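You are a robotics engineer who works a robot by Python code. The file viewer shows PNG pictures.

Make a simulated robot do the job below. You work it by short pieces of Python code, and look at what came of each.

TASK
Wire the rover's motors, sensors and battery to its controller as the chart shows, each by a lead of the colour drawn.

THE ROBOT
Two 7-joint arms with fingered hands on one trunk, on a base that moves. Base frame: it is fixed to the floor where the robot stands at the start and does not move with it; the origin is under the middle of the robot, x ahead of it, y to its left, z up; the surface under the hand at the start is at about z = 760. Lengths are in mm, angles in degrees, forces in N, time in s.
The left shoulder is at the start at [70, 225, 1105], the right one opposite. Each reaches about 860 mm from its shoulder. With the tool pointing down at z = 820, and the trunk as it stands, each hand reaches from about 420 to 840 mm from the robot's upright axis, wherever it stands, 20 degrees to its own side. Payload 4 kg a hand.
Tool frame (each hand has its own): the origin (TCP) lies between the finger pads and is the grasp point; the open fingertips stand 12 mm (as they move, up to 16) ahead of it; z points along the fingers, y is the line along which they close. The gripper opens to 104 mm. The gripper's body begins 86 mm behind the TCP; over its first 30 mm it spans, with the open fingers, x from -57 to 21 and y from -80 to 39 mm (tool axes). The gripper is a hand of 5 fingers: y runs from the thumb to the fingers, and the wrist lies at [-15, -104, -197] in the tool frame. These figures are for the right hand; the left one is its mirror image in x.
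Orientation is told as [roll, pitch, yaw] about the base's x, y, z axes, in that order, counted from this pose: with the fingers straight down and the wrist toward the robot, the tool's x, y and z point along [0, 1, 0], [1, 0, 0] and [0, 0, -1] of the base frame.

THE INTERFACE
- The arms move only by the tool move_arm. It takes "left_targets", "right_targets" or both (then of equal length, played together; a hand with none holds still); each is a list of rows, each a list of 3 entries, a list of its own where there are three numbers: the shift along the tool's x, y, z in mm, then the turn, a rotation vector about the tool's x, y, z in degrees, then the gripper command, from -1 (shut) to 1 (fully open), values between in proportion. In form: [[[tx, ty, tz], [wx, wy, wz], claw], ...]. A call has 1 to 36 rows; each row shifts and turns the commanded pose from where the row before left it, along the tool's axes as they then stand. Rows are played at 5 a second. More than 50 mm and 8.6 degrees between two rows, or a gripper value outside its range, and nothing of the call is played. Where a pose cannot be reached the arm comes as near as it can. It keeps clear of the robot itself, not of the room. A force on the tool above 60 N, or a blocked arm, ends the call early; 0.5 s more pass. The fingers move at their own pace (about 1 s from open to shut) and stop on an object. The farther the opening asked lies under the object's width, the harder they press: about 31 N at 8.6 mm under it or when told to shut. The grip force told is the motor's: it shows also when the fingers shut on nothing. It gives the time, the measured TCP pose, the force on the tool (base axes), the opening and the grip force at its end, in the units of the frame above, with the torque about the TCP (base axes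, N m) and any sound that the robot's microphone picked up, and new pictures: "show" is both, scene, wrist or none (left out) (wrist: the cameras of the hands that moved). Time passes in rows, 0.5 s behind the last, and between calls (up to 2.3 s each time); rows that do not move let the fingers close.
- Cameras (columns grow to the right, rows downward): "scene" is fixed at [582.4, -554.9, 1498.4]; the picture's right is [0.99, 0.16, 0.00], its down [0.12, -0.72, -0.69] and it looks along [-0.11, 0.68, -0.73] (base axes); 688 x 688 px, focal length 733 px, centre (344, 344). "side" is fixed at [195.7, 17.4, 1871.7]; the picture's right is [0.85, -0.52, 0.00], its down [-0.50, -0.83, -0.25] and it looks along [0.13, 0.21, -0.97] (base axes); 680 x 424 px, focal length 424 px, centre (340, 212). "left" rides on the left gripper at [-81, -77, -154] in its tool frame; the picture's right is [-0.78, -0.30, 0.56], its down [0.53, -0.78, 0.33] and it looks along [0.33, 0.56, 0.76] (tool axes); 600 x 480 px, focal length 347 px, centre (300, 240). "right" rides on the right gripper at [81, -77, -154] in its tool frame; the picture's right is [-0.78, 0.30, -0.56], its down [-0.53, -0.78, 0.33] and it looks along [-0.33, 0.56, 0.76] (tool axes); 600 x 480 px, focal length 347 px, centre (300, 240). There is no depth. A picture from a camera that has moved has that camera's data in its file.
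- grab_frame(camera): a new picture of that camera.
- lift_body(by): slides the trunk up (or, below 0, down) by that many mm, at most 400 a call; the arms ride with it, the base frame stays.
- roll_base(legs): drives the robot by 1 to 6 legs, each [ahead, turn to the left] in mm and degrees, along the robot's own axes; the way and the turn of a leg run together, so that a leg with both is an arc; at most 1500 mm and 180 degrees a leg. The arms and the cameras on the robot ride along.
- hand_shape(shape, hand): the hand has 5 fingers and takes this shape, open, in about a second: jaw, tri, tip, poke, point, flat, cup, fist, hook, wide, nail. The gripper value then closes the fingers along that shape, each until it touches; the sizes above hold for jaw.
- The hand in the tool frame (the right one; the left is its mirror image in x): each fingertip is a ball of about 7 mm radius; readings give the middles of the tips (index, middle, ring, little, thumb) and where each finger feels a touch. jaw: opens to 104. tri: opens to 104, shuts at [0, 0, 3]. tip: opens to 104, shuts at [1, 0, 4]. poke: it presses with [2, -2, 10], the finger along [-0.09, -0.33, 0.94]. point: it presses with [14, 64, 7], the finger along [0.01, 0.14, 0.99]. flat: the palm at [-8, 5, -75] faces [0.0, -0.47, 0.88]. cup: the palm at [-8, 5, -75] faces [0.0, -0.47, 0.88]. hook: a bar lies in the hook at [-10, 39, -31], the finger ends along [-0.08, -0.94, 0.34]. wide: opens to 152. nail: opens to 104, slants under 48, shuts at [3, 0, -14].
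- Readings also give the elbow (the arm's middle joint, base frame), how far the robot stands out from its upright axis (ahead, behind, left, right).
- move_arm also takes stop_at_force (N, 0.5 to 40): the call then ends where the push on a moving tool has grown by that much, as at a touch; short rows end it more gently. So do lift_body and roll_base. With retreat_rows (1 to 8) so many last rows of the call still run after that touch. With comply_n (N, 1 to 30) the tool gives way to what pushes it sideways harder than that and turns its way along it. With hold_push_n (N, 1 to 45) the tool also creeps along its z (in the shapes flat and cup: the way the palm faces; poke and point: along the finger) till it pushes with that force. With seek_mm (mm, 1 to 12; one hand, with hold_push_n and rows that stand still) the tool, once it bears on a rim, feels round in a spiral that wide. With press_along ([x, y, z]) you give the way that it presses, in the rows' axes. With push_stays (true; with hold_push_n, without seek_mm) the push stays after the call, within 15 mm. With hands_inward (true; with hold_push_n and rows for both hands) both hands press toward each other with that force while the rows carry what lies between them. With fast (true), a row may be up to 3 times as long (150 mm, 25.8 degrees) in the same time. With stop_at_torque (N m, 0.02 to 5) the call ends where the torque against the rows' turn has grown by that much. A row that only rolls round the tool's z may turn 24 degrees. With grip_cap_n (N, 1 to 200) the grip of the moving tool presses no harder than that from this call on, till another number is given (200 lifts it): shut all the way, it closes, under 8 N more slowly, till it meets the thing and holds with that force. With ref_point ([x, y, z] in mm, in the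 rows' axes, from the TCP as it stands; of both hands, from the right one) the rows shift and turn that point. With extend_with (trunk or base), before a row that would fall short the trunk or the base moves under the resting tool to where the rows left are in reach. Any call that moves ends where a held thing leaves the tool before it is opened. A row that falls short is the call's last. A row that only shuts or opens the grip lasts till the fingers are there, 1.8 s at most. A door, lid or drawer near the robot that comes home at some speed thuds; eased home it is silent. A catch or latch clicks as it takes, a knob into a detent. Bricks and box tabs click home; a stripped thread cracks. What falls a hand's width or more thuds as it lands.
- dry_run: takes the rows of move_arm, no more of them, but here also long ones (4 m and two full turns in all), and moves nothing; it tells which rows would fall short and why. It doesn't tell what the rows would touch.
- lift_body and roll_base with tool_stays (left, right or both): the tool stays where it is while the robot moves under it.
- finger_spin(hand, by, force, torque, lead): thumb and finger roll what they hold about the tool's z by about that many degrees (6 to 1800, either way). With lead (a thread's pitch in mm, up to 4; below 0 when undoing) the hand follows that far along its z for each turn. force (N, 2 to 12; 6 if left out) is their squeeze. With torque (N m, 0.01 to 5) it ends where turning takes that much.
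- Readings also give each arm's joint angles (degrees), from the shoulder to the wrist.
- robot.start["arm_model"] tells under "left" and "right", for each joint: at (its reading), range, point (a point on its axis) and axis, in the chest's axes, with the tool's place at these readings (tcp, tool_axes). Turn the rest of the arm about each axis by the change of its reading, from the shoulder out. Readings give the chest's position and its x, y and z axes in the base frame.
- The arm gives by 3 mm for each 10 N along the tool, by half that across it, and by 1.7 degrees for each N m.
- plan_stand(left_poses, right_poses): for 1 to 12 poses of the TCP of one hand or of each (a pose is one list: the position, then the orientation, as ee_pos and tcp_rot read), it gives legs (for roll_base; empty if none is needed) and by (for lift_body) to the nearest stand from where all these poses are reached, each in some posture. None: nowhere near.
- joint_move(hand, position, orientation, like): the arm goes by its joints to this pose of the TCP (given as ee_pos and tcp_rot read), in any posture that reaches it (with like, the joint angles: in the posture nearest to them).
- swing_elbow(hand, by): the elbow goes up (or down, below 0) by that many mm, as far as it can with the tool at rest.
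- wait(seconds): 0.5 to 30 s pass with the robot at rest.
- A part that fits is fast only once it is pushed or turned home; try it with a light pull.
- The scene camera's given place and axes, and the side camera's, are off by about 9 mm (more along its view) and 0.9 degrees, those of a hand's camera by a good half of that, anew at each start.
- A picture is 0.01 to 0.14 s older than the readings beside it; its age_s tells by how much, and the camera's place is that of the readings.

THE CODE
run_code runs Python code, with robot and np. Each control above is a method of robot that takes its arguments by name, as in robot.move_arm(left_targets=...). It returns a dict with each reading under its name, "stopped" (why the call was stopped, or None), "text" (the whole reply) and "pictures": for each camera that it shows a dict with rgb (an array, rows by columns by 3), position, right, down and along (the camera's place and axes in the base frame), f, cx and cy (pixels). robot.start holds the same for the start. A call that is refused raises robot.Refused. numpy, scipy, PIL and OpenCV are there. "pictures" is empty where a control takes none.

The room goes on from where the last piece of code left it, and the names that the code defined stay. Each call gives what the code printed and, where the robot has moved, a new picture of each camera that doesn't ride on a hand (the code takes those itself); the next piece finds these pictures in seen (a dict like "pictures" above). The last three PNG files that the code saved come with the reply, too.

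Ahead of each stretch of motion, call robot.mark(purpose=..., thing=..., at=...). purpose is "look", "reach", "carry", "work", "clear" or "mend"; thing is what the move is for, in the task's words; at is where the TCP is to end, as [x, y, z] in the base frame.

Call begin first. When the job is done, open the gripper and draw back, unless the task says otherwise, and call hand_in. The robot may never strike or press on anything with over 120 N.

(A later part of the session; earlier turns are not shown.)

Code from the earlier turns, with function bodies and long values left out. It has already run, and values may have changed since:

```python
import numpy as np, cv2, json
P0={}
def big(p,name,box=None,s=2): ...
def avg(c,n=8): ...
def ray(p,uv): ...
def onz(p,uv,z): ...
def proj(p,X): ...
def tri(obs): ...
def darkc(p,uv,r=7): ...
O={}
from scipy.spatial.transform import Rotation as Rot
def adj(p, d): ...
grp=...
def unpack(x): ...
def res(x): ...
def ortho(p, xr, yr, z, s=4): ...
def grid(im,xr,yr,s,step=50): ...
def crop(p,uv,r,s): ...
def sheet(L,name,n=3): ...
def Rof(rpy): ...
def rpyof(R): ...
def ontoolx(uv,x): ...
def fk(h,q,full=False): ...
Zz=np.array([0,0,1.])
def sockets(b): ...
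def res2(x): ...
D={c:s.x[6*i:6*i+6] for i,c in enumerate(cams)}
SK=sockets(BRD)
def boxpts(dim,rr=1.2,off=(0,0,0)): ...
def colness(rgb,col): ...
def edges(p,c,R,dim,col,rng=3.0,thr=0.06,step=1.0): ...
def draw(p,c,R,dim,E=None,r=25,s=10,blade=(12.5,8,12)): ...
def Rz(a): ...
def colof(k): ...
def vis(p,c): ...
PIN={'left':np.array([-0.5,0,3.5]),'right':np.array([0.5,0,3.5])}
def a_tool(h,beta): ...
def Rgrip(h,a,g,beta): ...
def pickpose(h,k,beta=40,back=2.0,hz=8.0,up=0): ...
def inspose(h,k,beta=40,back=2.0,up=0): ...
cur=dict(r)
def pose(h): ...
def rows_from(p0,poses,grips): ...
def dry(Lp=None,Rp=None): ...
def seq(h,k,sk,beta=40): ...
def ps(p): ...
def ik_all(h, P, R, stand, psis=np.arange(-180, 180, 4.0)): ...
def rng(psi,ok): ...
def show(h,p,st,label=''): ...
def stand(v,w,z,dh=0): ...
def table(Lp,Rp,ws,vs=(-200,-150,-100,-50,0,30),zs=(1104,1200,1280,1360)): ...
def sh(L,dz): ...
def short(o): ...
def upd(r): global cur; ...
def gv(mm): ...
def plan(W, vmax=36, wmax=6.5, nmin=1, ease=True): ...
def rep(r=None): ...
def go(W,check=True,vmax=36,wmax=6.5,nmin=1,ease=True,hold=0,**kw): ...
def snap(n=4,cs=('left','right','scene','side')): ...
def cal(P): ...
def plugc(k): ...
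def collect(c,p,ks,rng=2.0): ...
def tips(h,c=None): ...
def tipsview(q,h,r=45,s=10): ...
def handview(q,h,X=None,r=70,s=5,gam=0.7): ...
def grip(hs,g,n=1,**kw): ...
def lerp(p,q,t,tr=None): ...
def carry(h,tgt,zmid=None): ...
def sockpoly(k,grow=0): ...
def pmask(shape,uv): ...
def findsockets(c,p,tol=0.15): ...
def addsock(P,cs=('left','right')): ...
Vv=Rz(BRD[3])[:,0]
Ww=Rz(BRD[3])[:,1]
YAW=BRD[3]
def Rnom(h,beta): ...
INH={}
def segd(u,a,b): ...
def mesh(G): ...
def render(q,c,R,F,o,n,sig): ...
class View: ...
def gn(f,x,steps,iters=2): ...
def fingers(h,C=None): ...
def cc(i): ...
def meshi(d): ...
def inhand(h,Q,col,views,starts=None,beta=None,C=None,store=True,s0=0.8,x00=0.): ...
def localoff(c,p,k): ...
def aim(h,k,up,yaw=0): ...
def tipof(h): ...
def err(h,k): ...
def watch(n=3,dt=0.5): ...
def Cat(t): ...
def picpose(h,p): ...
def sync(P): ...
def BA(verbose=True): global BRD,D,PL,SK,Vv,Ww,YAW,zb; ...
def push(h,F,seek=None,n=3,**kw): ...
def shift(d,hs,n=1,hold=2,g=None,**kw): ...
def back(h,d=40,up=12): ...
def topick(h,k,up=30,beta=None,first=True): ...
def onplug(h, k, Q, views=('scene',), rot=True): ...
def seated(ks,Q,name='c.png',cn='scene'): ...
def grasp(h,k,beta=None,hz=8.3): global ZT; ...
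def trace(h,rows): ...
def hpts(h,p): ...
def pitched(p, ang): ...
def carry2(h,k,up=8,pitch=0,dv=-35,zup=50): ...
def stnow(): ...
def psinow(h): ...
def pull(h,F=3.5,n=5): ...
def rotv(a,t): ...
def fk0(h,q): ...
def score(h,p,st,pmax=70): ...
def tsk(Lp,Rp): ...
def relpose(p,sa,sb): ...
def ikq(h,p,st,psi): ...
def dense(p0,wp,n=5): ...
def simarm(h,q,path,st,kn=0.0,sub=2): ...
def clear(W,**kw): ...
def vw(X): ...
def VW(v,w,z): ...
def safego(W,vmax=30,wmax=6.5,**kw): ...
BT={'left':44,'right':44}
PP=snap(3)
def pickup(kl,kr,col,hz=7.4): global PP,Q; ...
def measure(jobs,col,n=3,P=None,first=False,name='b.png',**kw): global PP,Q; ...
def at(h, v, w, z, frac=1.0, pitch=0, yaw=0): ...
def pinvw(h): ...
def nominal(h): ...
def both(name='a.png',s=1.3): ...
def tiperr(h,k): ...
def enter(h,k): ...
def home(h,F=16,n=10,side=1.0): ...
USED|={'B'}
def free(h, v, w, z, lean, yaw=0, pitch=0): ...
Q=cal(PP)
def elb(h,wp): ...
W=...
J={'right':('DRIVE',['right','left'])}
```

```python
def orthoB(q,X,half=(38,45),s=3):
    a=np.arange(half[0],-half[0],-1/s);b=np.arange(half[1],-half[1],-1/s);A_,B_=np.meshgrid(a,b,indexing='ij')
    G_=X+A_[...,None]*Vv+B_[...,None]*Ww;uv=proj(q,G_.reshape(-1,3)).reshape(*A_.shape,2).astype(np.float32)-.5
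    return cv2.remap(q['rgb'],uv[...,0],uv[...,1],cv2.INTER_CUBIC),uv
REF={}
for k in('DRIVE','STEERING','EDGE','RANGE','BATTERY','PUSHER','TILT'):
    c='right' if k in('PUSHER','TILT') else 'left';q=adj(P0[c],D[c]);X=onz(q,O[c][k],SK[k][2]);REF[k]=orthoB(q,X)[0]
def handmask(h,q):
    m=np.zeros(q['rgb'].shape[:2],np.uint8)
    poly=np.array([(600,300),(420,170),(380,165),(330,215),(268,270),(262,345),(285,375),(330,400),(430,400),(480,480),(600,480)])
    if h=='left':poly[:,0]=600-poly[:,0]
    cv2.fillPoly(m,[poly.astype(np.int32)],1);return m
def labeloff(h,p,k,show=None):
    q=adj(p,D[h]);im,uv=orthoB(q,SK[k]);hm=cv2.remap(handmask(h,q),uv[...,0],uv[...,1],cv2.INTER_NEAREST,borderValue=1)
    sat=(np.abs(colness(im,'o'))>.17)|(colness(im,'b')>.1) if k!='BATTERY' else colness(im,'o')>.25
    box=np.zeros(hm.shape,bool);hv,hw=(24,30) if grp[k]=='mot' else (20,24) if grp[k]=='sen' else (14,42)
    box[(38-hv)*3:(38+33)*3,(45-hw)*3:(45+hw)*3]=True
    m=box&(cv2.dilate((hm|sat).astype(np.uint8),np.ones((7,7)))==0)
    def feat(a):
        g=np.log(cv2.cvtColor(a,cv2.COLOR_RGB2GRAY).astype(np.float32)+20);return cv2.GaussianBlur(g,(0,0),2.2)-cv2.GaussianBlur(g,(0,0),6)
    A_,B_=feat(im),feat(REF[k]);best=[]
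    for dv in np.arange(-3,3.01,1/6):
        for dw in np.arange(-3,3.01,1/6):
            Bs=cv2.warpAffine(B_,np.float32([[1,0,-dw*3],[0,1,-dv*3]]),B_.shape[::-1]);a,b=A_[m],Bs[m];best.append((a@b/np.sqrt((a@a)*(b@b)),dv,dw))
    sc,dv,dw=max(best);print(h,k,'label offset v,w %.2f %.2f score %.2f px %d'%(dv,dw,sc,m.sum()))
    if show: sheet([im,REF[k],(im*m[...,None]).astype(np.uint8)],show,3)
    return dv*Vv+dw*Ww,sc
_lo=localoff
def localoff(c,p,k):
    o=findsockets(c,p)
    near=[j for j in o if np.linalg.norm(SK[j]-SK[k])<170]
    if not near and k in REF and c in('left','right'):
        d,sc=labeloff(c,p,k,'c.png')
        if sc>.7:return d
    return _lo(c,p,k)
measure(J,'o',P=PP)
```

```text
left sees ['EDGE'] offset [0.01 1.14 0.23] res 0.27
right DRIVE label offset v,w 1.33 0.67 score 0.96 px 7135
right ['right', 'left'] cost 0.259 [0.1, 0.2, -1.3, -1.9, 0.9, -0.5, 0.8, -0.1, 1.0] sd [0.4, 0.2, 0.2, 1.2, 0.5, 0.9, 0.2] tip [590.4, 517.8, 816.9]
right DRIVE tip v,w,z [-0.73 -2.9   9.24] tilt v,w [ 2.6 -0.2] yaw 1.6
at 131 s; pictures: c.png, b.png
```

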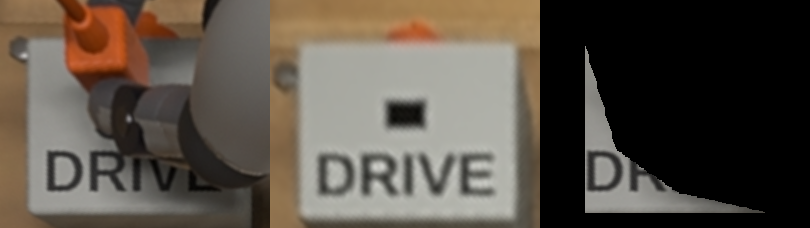

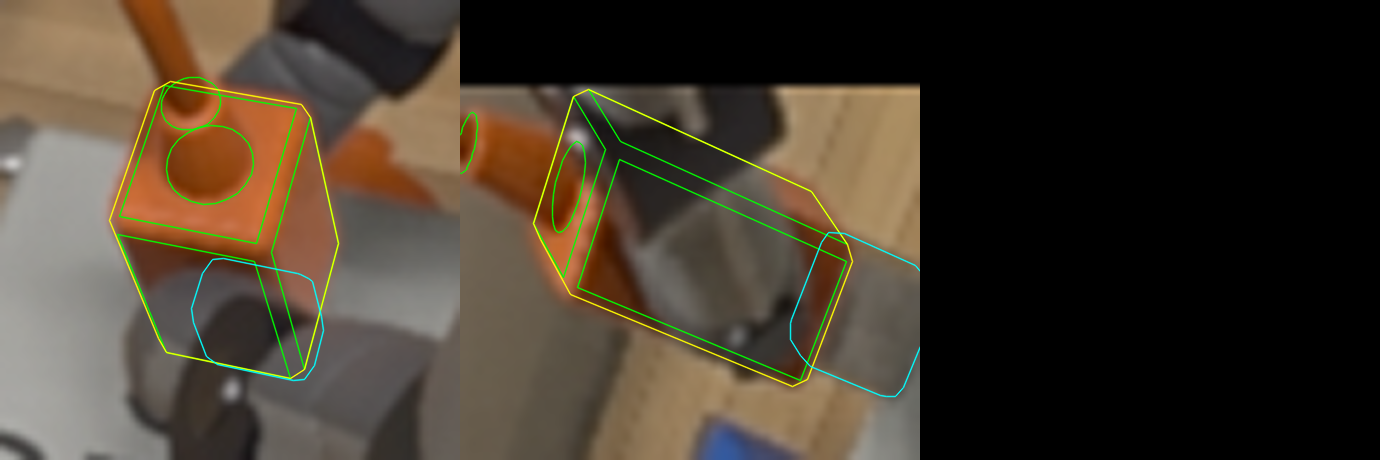

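```python
def bias(h,dv=0.,dw=0.):
    # turn the estimated plug about its rear face so that its axis tilts by dv,dw degrees more
    P,R=pose(h);c,Rp,x=INH[h];rear=c-13.5*Rp[:,0];dR=R.T@Rot.from_rotvec(np.radians(-dv*Ww+dw*Vv)).as_matrix()@R;Rp=dR@Rp;INH[h]=(rear+13.5*Rp[:,0],Rp,x)
bias('right',-1.3);err('right','DRIVE')
robot.mark(purpose="work",thing="orange plug into the drive motor",at=aim('right','DRIVE',-12.5)[0].round().tolist())
go({'right':[aim('right','DRIVE',2.5)]},vmax=3,wmax=2.5,hold=1)
measure(J,'o',name='a.png')
sheet([handview(Q['left'],'left',SK['DRIVE']+Zz*5,r=35,s=12),handview(Q['side'],'left',SK['DRIVE']+Zz*10,r=21,s=20)],'b.png',2)
```

```text
right DRIVE tip v,w,z [-1.63 -2.9   9.21] tilt v,w [ 1.3 -0.2] yaw 1.6
t 132.1 stopped None {"right joints allow a turn about the tool's z of": [30.0, 0.0], 'robot x, y, heading': [-54.7, 311.8, 6.3], 'chest position': [-52.8, 309.8, 1306.1]}
  left [364.6, 553.7, 835.0] [25.0, 0.1, 5.5] F [0.2, 0.7, 0.4] gap 26.1 0.1 q [-1, 14, -31, 109, -27, -79, 24] el [-7, 614, 983] {}
  right [594.2, 517.4, 838.3] [42.9, -1.7, 3.5] F [0.1, 0.4, -0.3] gap 9.9 13.1 q [47, -7, -61, 32, 44, -14, 50] el [277, 178, 1092] {'right_touch': [[1.6, 7.4, 3.4], None, None, None, [0.6, -9.0, 4.1]]}
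left sees ['EDGE'] offset [0.01 1.25 0.25] res 0.29
right DRIVE label offset v,w 0.67 1.17 score 0.97 px 5649
right ['right', 'left'] cost 0.216 [0.4, 0.3, -1.5, 0.2, 0.1, -1.2, 0.8, 0.4, 1.1] sd [0.4, 0.2, 0.2, 1.1, 0.5, 0.9, 0.2] tip [591.5, 520.3, 809.0]
right DRIVE tip v,w,z [ 0.54 -0.56  1.33] tilt v,w [ 0.4 -1. ] yaw -2.2
at 132 s; pictures: scene, side, c.png, a.png, b.png
```

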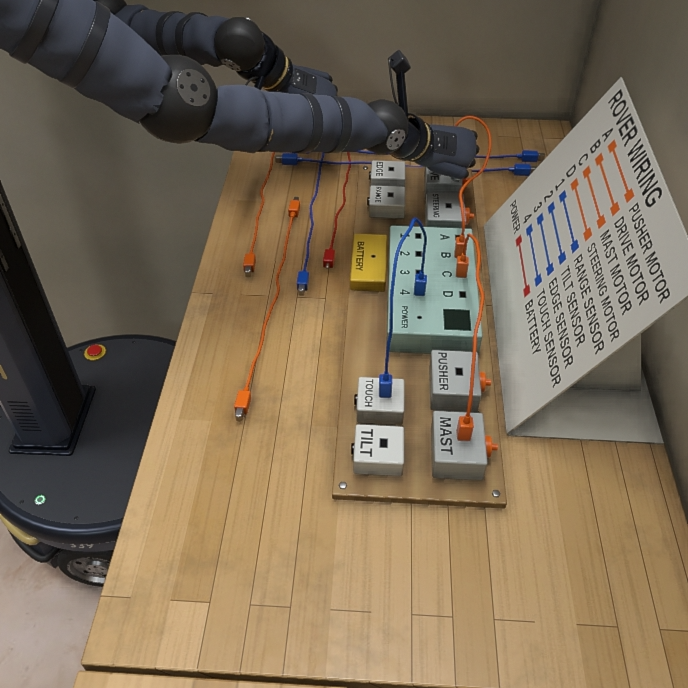

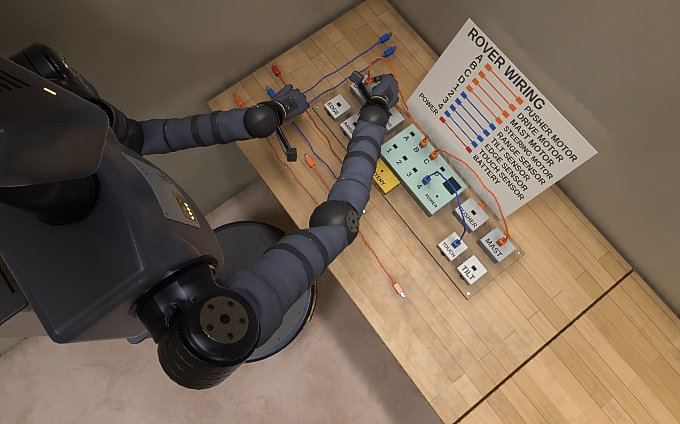

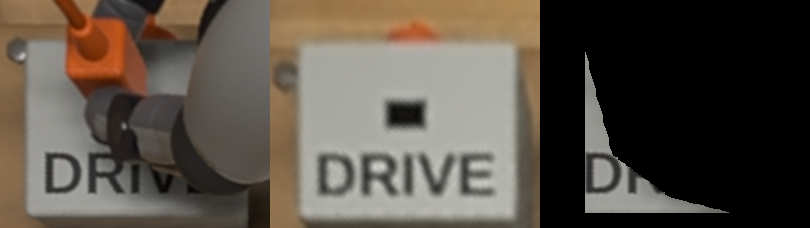

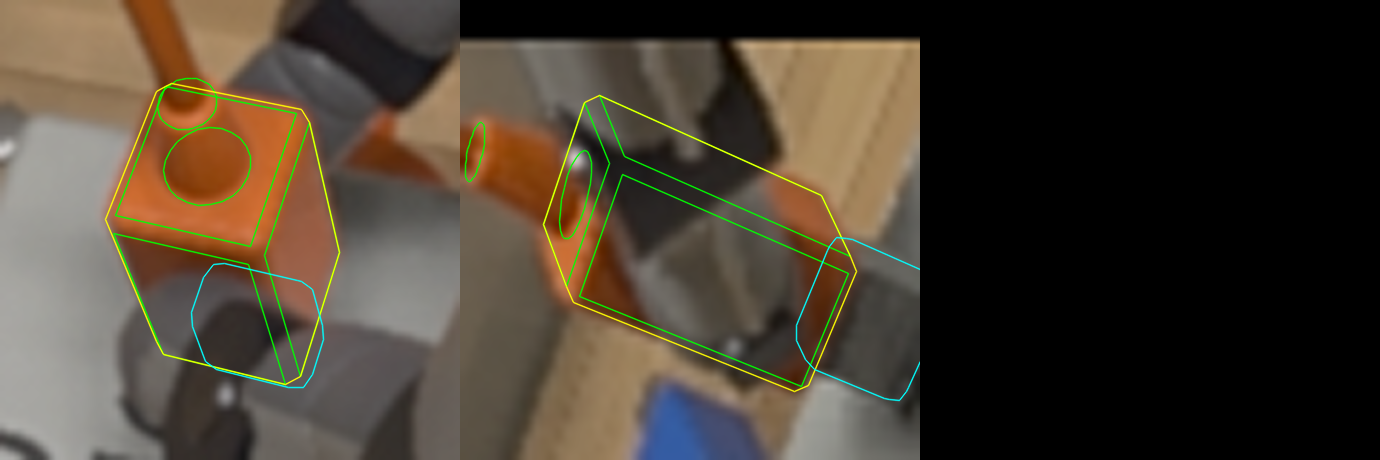

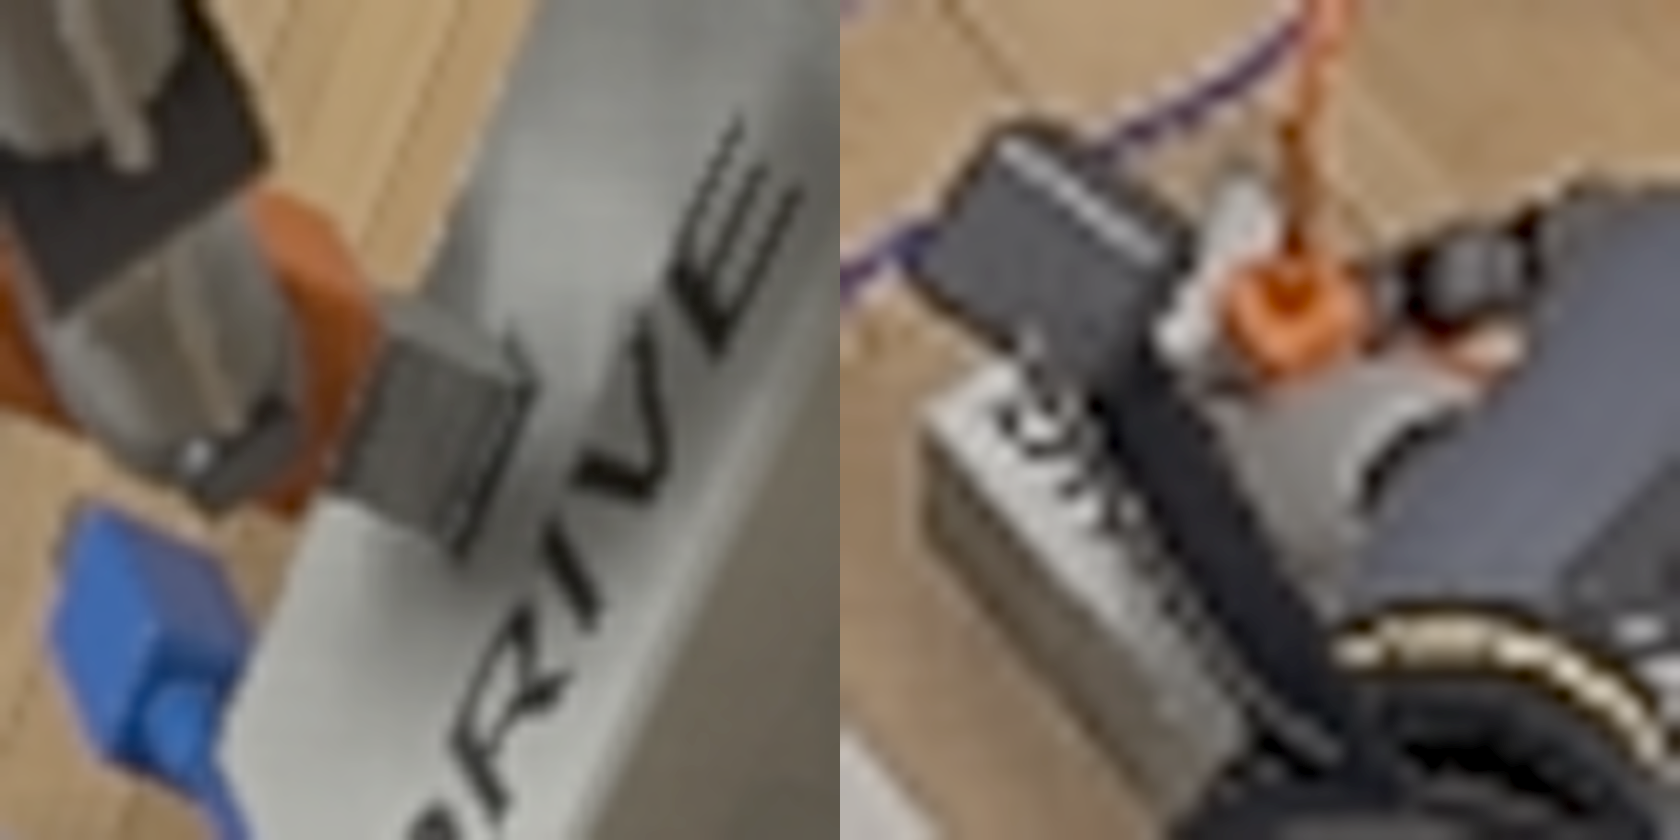

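```python
def insert(h,k,J,col):
    bias(h,-0.7 if h=='right' else 0)
    r=enter(h,k);measure({h:J[h]},col,s0=1.2,name='a.png');e=tiperr(h,k)
    if e[2]>-3.2: print('NOT IN',e);return False
    hd=home(h);measure({h:J[h]},col,s0=1.3)
    if hd and 'snap' in hd: pull(h,2.2,6);return True
    print('NO SNAP');return False
insert('right','DRIVE',J,'o')
```

```text
t 133.6 stopped stopped in row 5 (right hand): the force on the tool changed by as much as was asked; the commanded pose now lies on the row's line, as far along as the tool got {"right joints allow a turn about the tool's z of": [0.0, 0.0], 'robot x, y, heading': [-54.7, 311.8, 6.3], 'chest position': [-53.2, 309.7, 1306.1], 'stopped in row 5 (right hand)': "the force on the tool changed by as much as was asked; the commanded pose now lies on the row's line, as far along as the tool got"}
  left [364.3, 553.7, 835.0] [25.0, 0.0, 5.8] F [0.5, 0.2, 0.0] gap 26.1 0.0 q [-1, 14, -31, 109, -27, -79, 24] el [-7, 614, 983] {}
  right [593.9, 515.8, 836.5] [44.0, -2.0, 5.5] F [-0.2, 1.1, 1.0] gap 10.4 13.2 q [51, -6, -75, 29, 71, -9, 38] el [292, 177, 1105] {'right_touch': [[1.0, 6.5, 4.3], None, None, None, [1.5, -8.4, 2.7]]}
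left sees ['EDGE'] offset [-0.03  1.25  0.24] res 0.28
right DRIVE label offset v,w 0.33 -0.50 score 0.97 px 6376
right ['right', 'left'] cost 0.270 [0.9, 0.7, -1.5, 1.3, 3.8, -3.7, 1.0, -0.0, 0.7] sd [0.4, 0.2, 0.2, 1.1, 0.5, 1.0, 0.2] tip [590.7, 523.0, 808.5]
right DRIVE tip v,w,z [-0.03  2.22  0.84] tilt v,w [-1.6  3.8] yaw -1.0
NOT IN [-0.03196917  2.21500868  0.84136222]
at 134 s; pictures: scene, side, c.png, a.png
```

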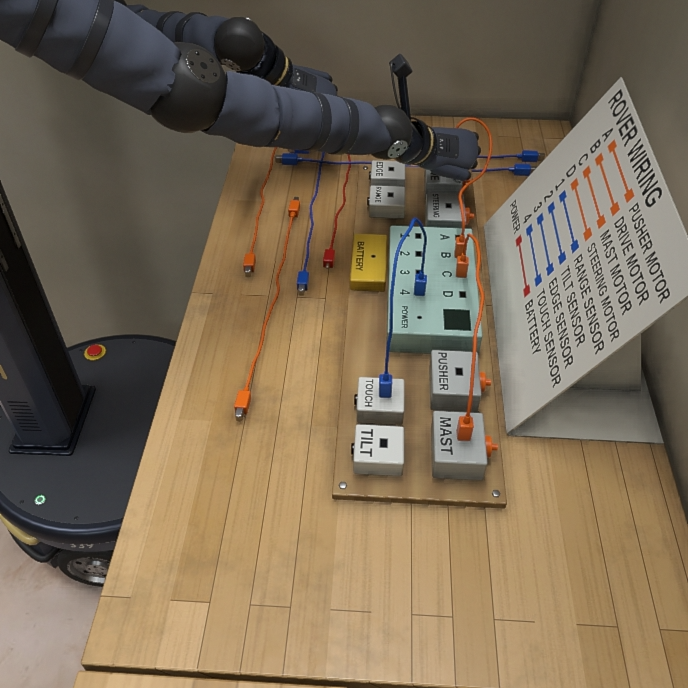

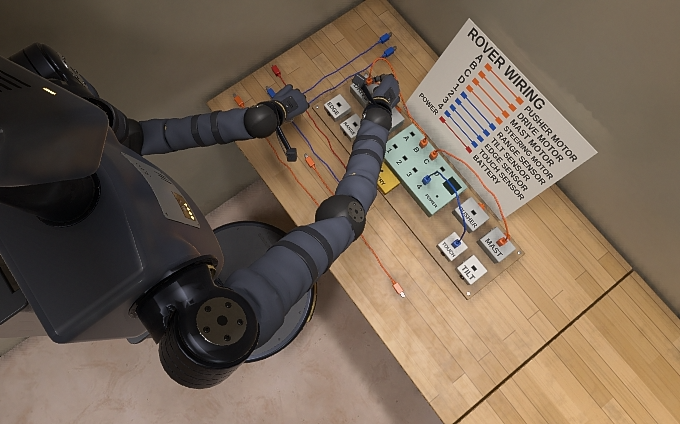

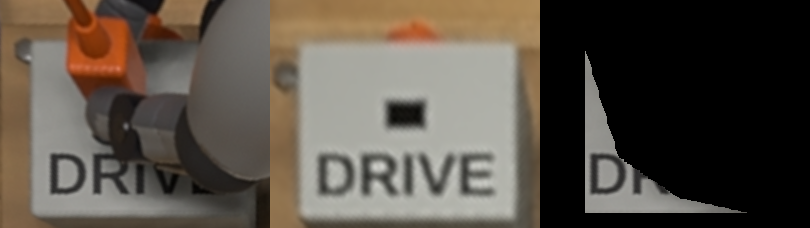

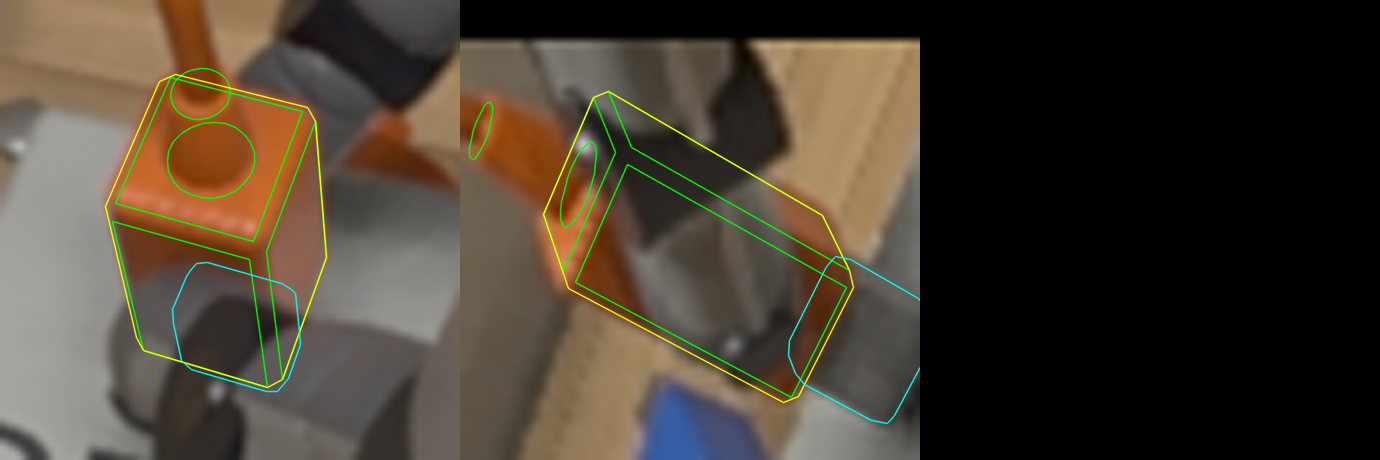

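```python
robot.mark(purpose="mend",thing="orange plug into the drive motor",at=aim('right','DRIVE',1.5)[0].round().tolist())
P_,R_=pose('right')
go({'right':[(P_+Zz*1.5,R_),aim('right','DRIVE',2.0)]},vmax=2,wmax=2,hold=1,ease=False)
measure(J,'o',name='a.png',s0=1.2)
def blade(q,k,r=30,s=14,gam=.7):
    X=SK[k]+Zz*4;u=proj(q,X);o=np.array([int(u[0])-r,int(u[1])-r]);im=handview(q,'left',X,r=r,s=s,gam=gam).copy()
    cv2.polylines(im,[np.round((proj(q,sockpoly(k))-o)*s).astype(np.int32)],True,(0,255,0),1,cv2.LINE_AA);return im
sheet([blade(Q['left'],'DRIVE')],'b.png',1)
```

```text
t 134.5 stopped None {"right joints allow a turn about the tool's z of": [40.0, 0.0], 'robot x, y, heading': [-54.7, 311.8, 6.3], 'chest position': [-54.7, 309.5, 1304.2]}
  left [364.4, 553.8, 835.0] [24.9, 0.0, 5.8] F [-0.4, 0.8, 0.5] gap 26.1 0.1 q [-1, 14, -31, 109, -27, -79, 24] el [-7, 614, 983] {}
  right [593.1, 517.0, 837.7] [40.4, -3.3, 6.7] F [0.8, 0.0, 0.9] gap 10.0 13.5 q [52, -6, -76, 32, 52, -11, 54] el [291, 173, 1106] {'right_touch': [[0.5, 7.0, 4.1], None, None, None, [0.2, -8.9, 3.2]]}
left sees ['EDGE'] offset [-0.09  1.37  0.24] res 0.29
right DRIVE label offset v,w 0.17 1.33 score 0.97 px 5850
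right ['right', 'left'] cost 0.236 [1.3, -0.1, -2.0, -1.4, 2.0, -0.0, 0.8, 0.2, 0.9] sd [0.5, 0.2, 0.2, 1.1, 0.5, 0.8, 0.2] tip [592.3, 520.1, 808.3]
right DRIVE tip v,w,z [ 1.29 -0.75  0.62] tilt v,w [ 3.4 -1.5] yaw 2.8
at 135 s; pictures: scene, side, c.png, a.png, b.png
```

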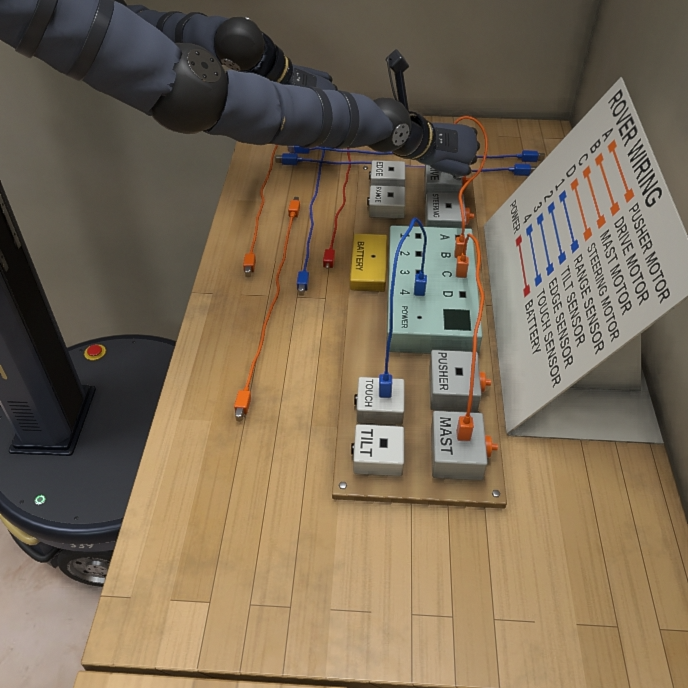

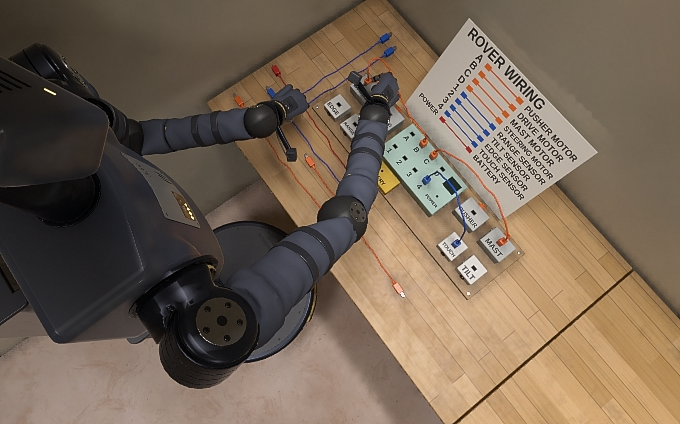

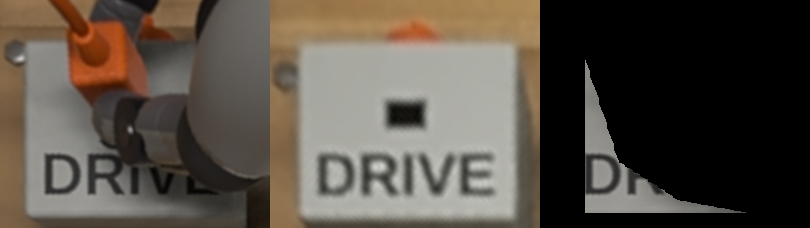

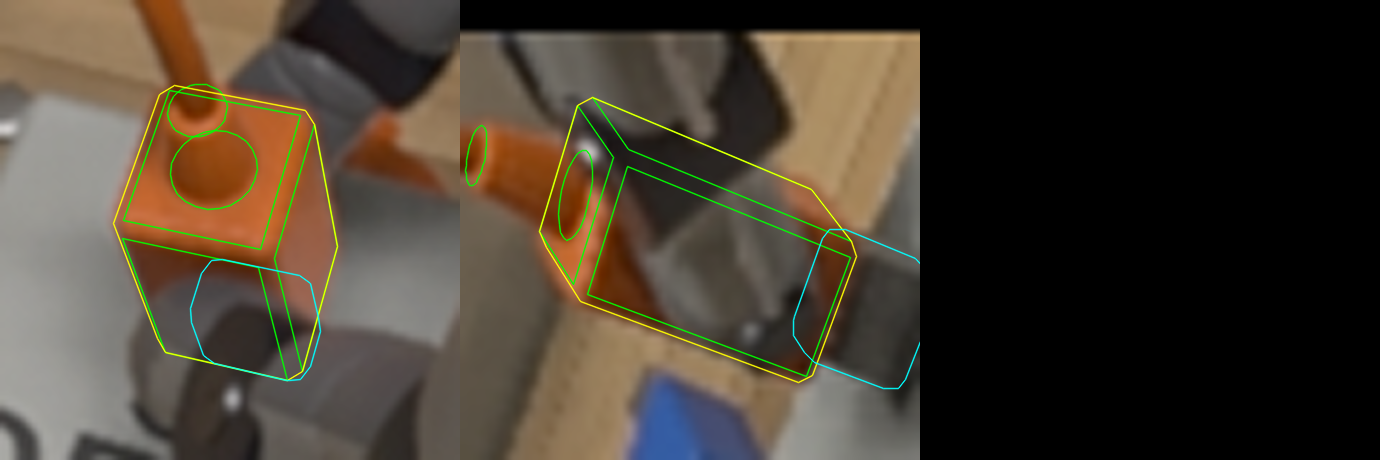

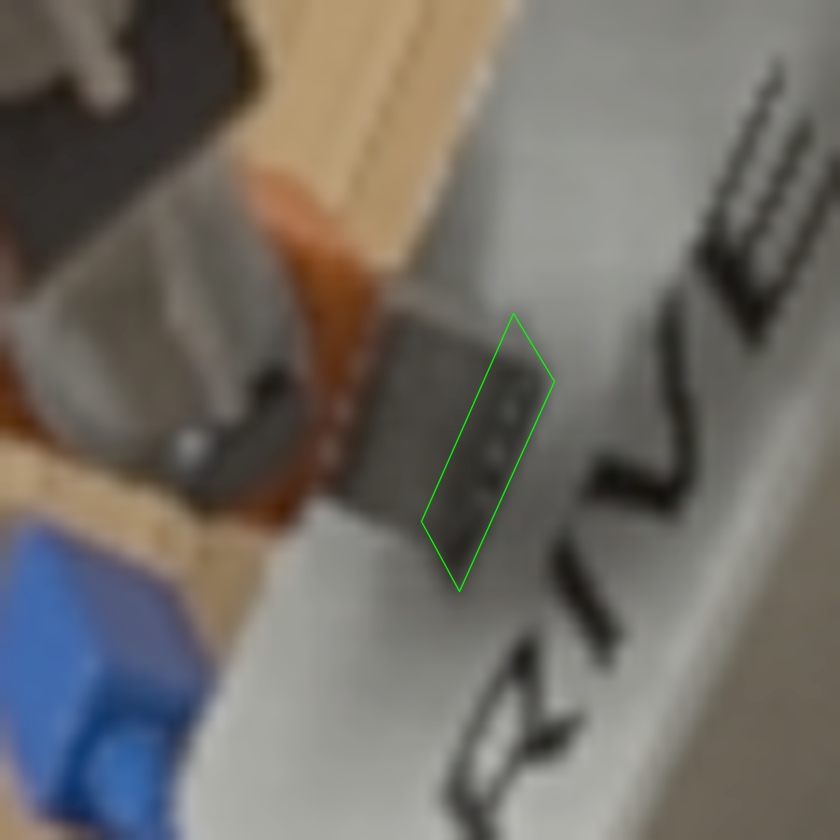

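```python
bias('right',-0.8)
robot.mark(purpose="work",thing="orange plug into the drive motor",at=aim('right','DRIVE',-12.5)[0].round().tolist())
t=aim('right','DRIVE',0.6);t=(t[0],lerp(pose('right'),t,.8)[1])
go({'right':[t]},vmax=2,wmax=2,ease=False)
r=push('right',15,seek=2.5)
measure(J,'o',name='a.png',s0=1.3)
```

```text
t 135.5 stopped None {"right joints allow a turn about the tool's z of": [40.0, 0.0], 'robot x, y, heading': [-54.7, 311.8, 6.3], 'chest position': [-54.5, 309.3, 1304.7]}
  left [364.6, 553.7, 834.9] [24.9, 0.0, 5.5] F [-1.1, -0.4, -0.3] gap 26.1 0.0 q [-1, 14, -31, 109, -27, -79, 24] el [-7, 614, 983] {}
  right [593.4, 515.2, 838.0] [41.5, -1.6, 4.8] F [0.6, -0.2, 0.2] gap 10.1 12.5 q [52, -5, -77, 32, 49, -12, 61] el [295, 174, 1110] {'right_touch': [[1.3, 7.2, 3.0], None, None, None, [0.4, -8.4, 3.2]]}
t 140.0 stopped stopped in row 3 (right hand): it sank and bears again, or is held from two sides; the commanded pose is now the measured one {"right joints allow a turn about the tool's z of": [0.0, 0.0], 'the right tool went since the first touch': [1.3, -1.7, -14.7], 'robot x, y, heading': [-54.7, 311.8, 6.3], 'chest position': [-54.9, 307.7, 1305.6], 'heard': 'snap', 'stopped in row 3 (right hand)': 'it sank and bears again, or is held from two sides; the commanded pose is now the measured one'}
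  left [364.5, 553.9, 836.0] [24.9, 0.0, 5.8] F [0.1, 0.1, -0.6] gap 26.1 0.0 q [-1, 14, -31, 109, -27, -79, 24] el [-7, 614, 983] {'left_mean force': [-0.06, -0.18, 0.04]}
  right [593.6, 516.6, 822.3] [44.2, 1.1, 4.3] F [-1.7, 0.1, 4.0] gap 11.5 13.0 q [51, -13, -67, 15, 96, -12, 6] el [281, 212, 1114] {'right_mean force': [-0.3, -1.09, 6.27], 'right_touch': [[1.6, 5.0, 3.5], None, None, None, [1.6, -11.1, 2.5]]}
left sees ['EDGE'] offset [ 0.26 -0.07  0.08] res 0.06
right DRIVE label offset v,w -0.33 0.50 score 0.96 px 6518
right ['right', 'left'] cost 0.220 [-1.6, 0.1, -1.9, -2.9, 0.4, 1.1, 1.0, -0.3, 0.5] sd [0.4, 0.2, 0.2, 1.1, 0.6, 0.9, 0.2] tip [590.5, 521.0, 795.6]
right DRIVE tip v,w,z [ -0.42   0.23 -12.15] tilt v,w [0.  0.7] yaw 1.7
at 140 s; pictures: scene, side, c.png, a.png
```

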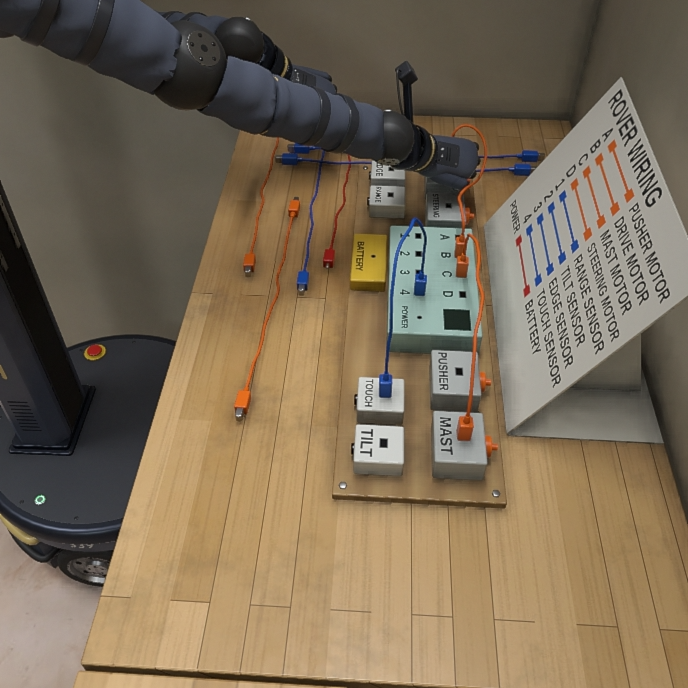

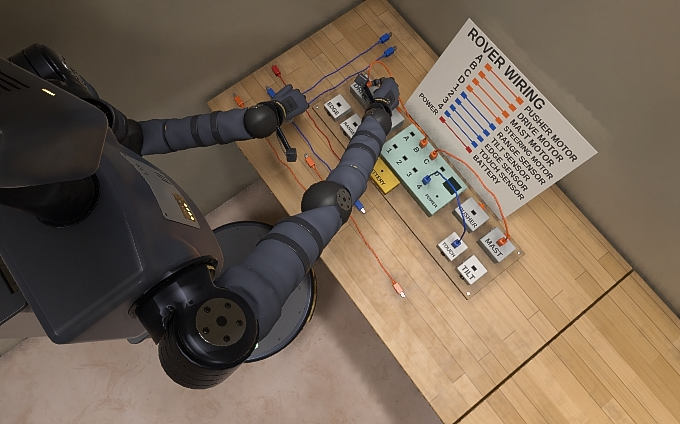

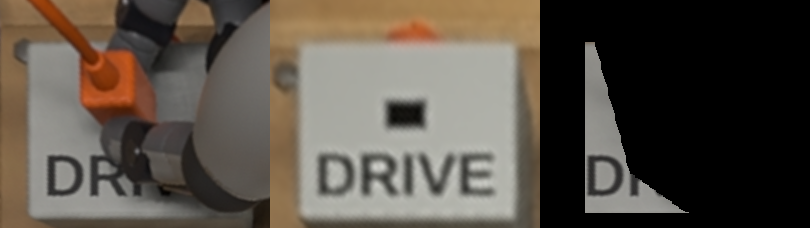

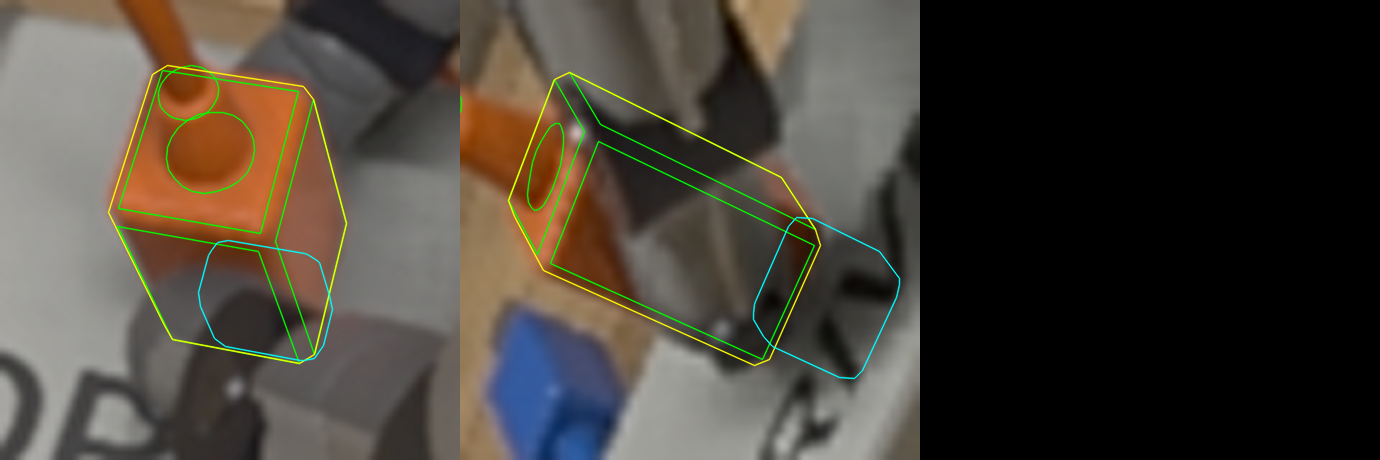

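```python
pull('right',2.2,5);USED|={'DRIVE'}
robot.mark(purpose="clear",thing="orange plug in the drive motor",at=back('right')[0].round().tolist())
grip(['right'],gv(26))
BT={'left':43,'right':36};ZT=761
def moved(p,v=0,w=0,z=0): return (p[0]+VW(v,w,z),p[1])
pR=pose('right');pL=pose('left')
tl=pickpose('left','O3L',BT['left'],up=63)+(gv(24),);tr=pickpose('right','O3R',BT['right'],up=63)+(gv(24),)
W={'right':[moved(pR,0,-22,20),moved(pR,-80,-40,48),free('right',455,250,885,20),free('right',390,50,860,-35),tr],
   'left':[pL,pL,pL,lerp(pL,tl,.5),tl]}
clear(W,vmax=32)
```

```text
right pull: force [-0.2, 1.4, -5.3] [-0.8, 0.46, -3.01] rose 2.0 None None
t 143.2 stopped None {"right joints allow a turn about the tool's z of": [0.0, 0.0], 'robot x, y, heading': [-54.7, 311.8, 6.3], 'chest position': [-53.5, 309.2, 1305.8]}
  left [365.1, 554.9, 835.3] [25.0, 0.0, 5.7] F [-0.1, 0.1, -0.3] gap 26.1 0.1 q [-1, 14, -31, 109, -27, -79, 24] el [-7, 614, 983] {'left_mean force': [-0.09, -0.11, -0.17]}
  right [593.4, 516.1, 825.2] [44.0, 1.2, 4.1] F [0.1, -0.2, 0.6] gap 25.0 0.1 q [52, -10, -76, 21, 87, -10, 25] el [290, 196, 1111] {'right_mean force': [0.16, 0.09, -0.88]}
23 rows; cam-cam 54 wr-wr 122 cam-other 113 pin-pin [236, 207, 174, 192, 240, 290, 329, 360, 385, 407, 414, 412] 412
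   left cam zmin 884 wall gap hand 182 elbow 62 margin 19 q end [4, -4, -51, 88, -56, -94, 27] el [77, 502, 979]
   right cam zmin 862 wall gap hand 313 elbow 540 margin 6 q end [40, 44, -98, 107, -7, -109, 68] el [210, -124, 1111]
at 143 s; pictures: scene, side
```

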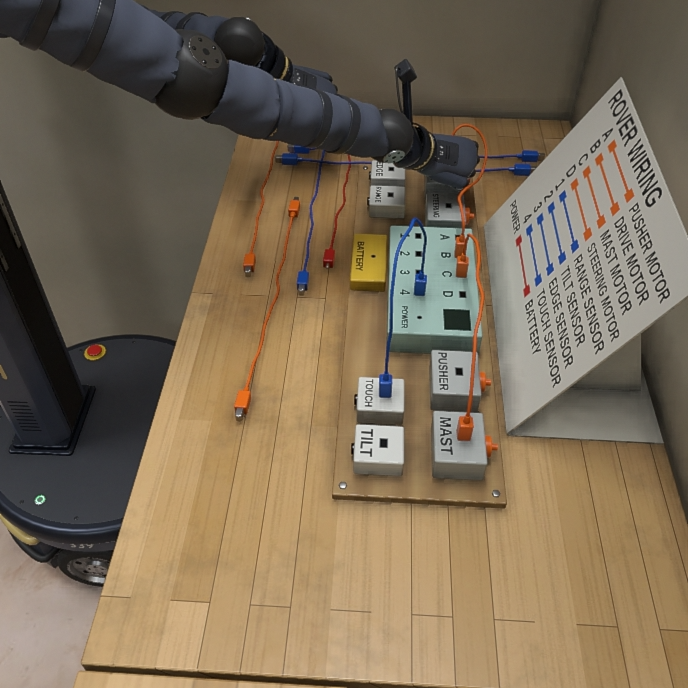

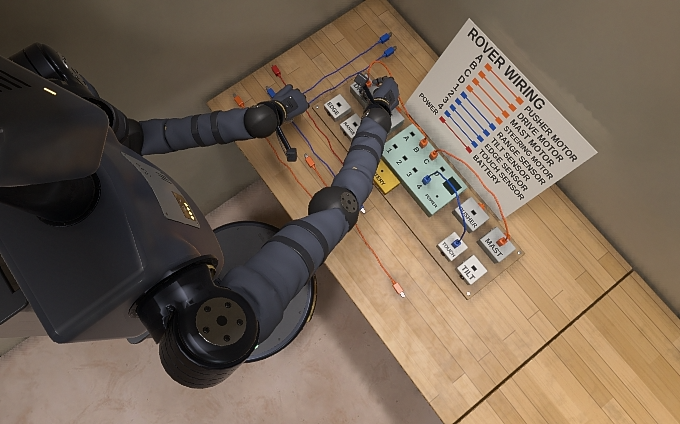

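```python
W={'right':[moved(pR,0,-22,20),moved(pR,-80,-40,48),free('right',455,250,890,20,0,25),free('right',390,60,865,-30,0,20),tr],
   'left':[pL,pL,pL,lerp(pL,tl,.45),tl]}
robot.mark(purpose="reach",thing="orange lead for A to pusher motor",at=(tl[0]-Zz*35).round().tolist())
safego(W,vmax=32)
upd(robot.lift_body(by=-35));rep()
PP=snap(3);sync(PP);Q=cal(PP)
sheet(onplug('left','O3L',Q,())+onplug('right','O3R',Q,()),'b.png',2)
seated(['B','DRIVE'],Q)
big(PP['scene'],'a.png',(340,90,540,480),3.5)
```

```text
25 rows; cam-cam 54 wr-wr 122 cam-other 113 pin-pin [236, 183, 189, 259, 324, 373, 405, 417, 412] 412
   left cam zmin 884 wall gap hand 182 elbow 62 margin 19 q end [4, -4, -51, 88, -56, -94, 27] el [78, 502, 979]
   right cam zmin 862 wall gap hand 313 elbow 539 margin 10 q end [19, 43, -72, 107, -22, -105, 52] el [141, -120, 1067]
t 148.7 stopped None {"left joints allow a turn about the tool's z of": [170.0, -20.0], "right joints allow a turn about the tool's z of": [100.0, -240.0], 'robot x, y, heading': [-54.7, 311.8, 6.3], 'chest position': [-53.6, 308.9, 1305.7]}
  left [348.0, 422.8, 835.0] [46.9, 0.1, 2.8] F [-0.2, -0.3, 0.6] gap 21.9 0.1 q [8, -1, -56, 88, -51, -98, 30] el [50, 526, 983] {}
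  right [366.2, 18.1, 834.2] [-54.1, 0.1, 1.1] F [0.8, -0.5, 0.5] gap 23.9 0.1 q [14, 42, -65, 107, -26, -103, 48] el [134, -104, 1058] {}
t 149.7 stopped None {'robot x, y, heading': [-54.7, 311.8, 6.3], 'chest position': [-53.5, 309.7, 1273.0]}
  left [346.8, 423.9, 799.7] [46.8, 0.1, 2.8] F [0.4, 0.1, -0.1] gap 21.8 0.0 q [8, -1, -57, 88, -50, -98, 31] el [50, 522, 949] {}
  right [365.8, 17.4, 799.8] [-54.0, 0.1, 1.0] F [0.2, 0.5, -0.5] gap 23.9 0.2 q [14, 42, -66, 107, -26, -103, 48] el [136, -103, 1022] {}
O3L was [347.7 429.1  92.6] now [347.6 429.1  94. ] hand offset [-0.1 -0.   0.6]
O3R was [364.8  13.  -89. ] now [364.8  13.3 -89.1] hand offset [0.  0.2 0.2]
B gap under body -0.0, v -0.3
DRIVE gap under body 0.1, v 0.3
at 150 s; pictures: scene, side, b.png, c.png, a.png
```

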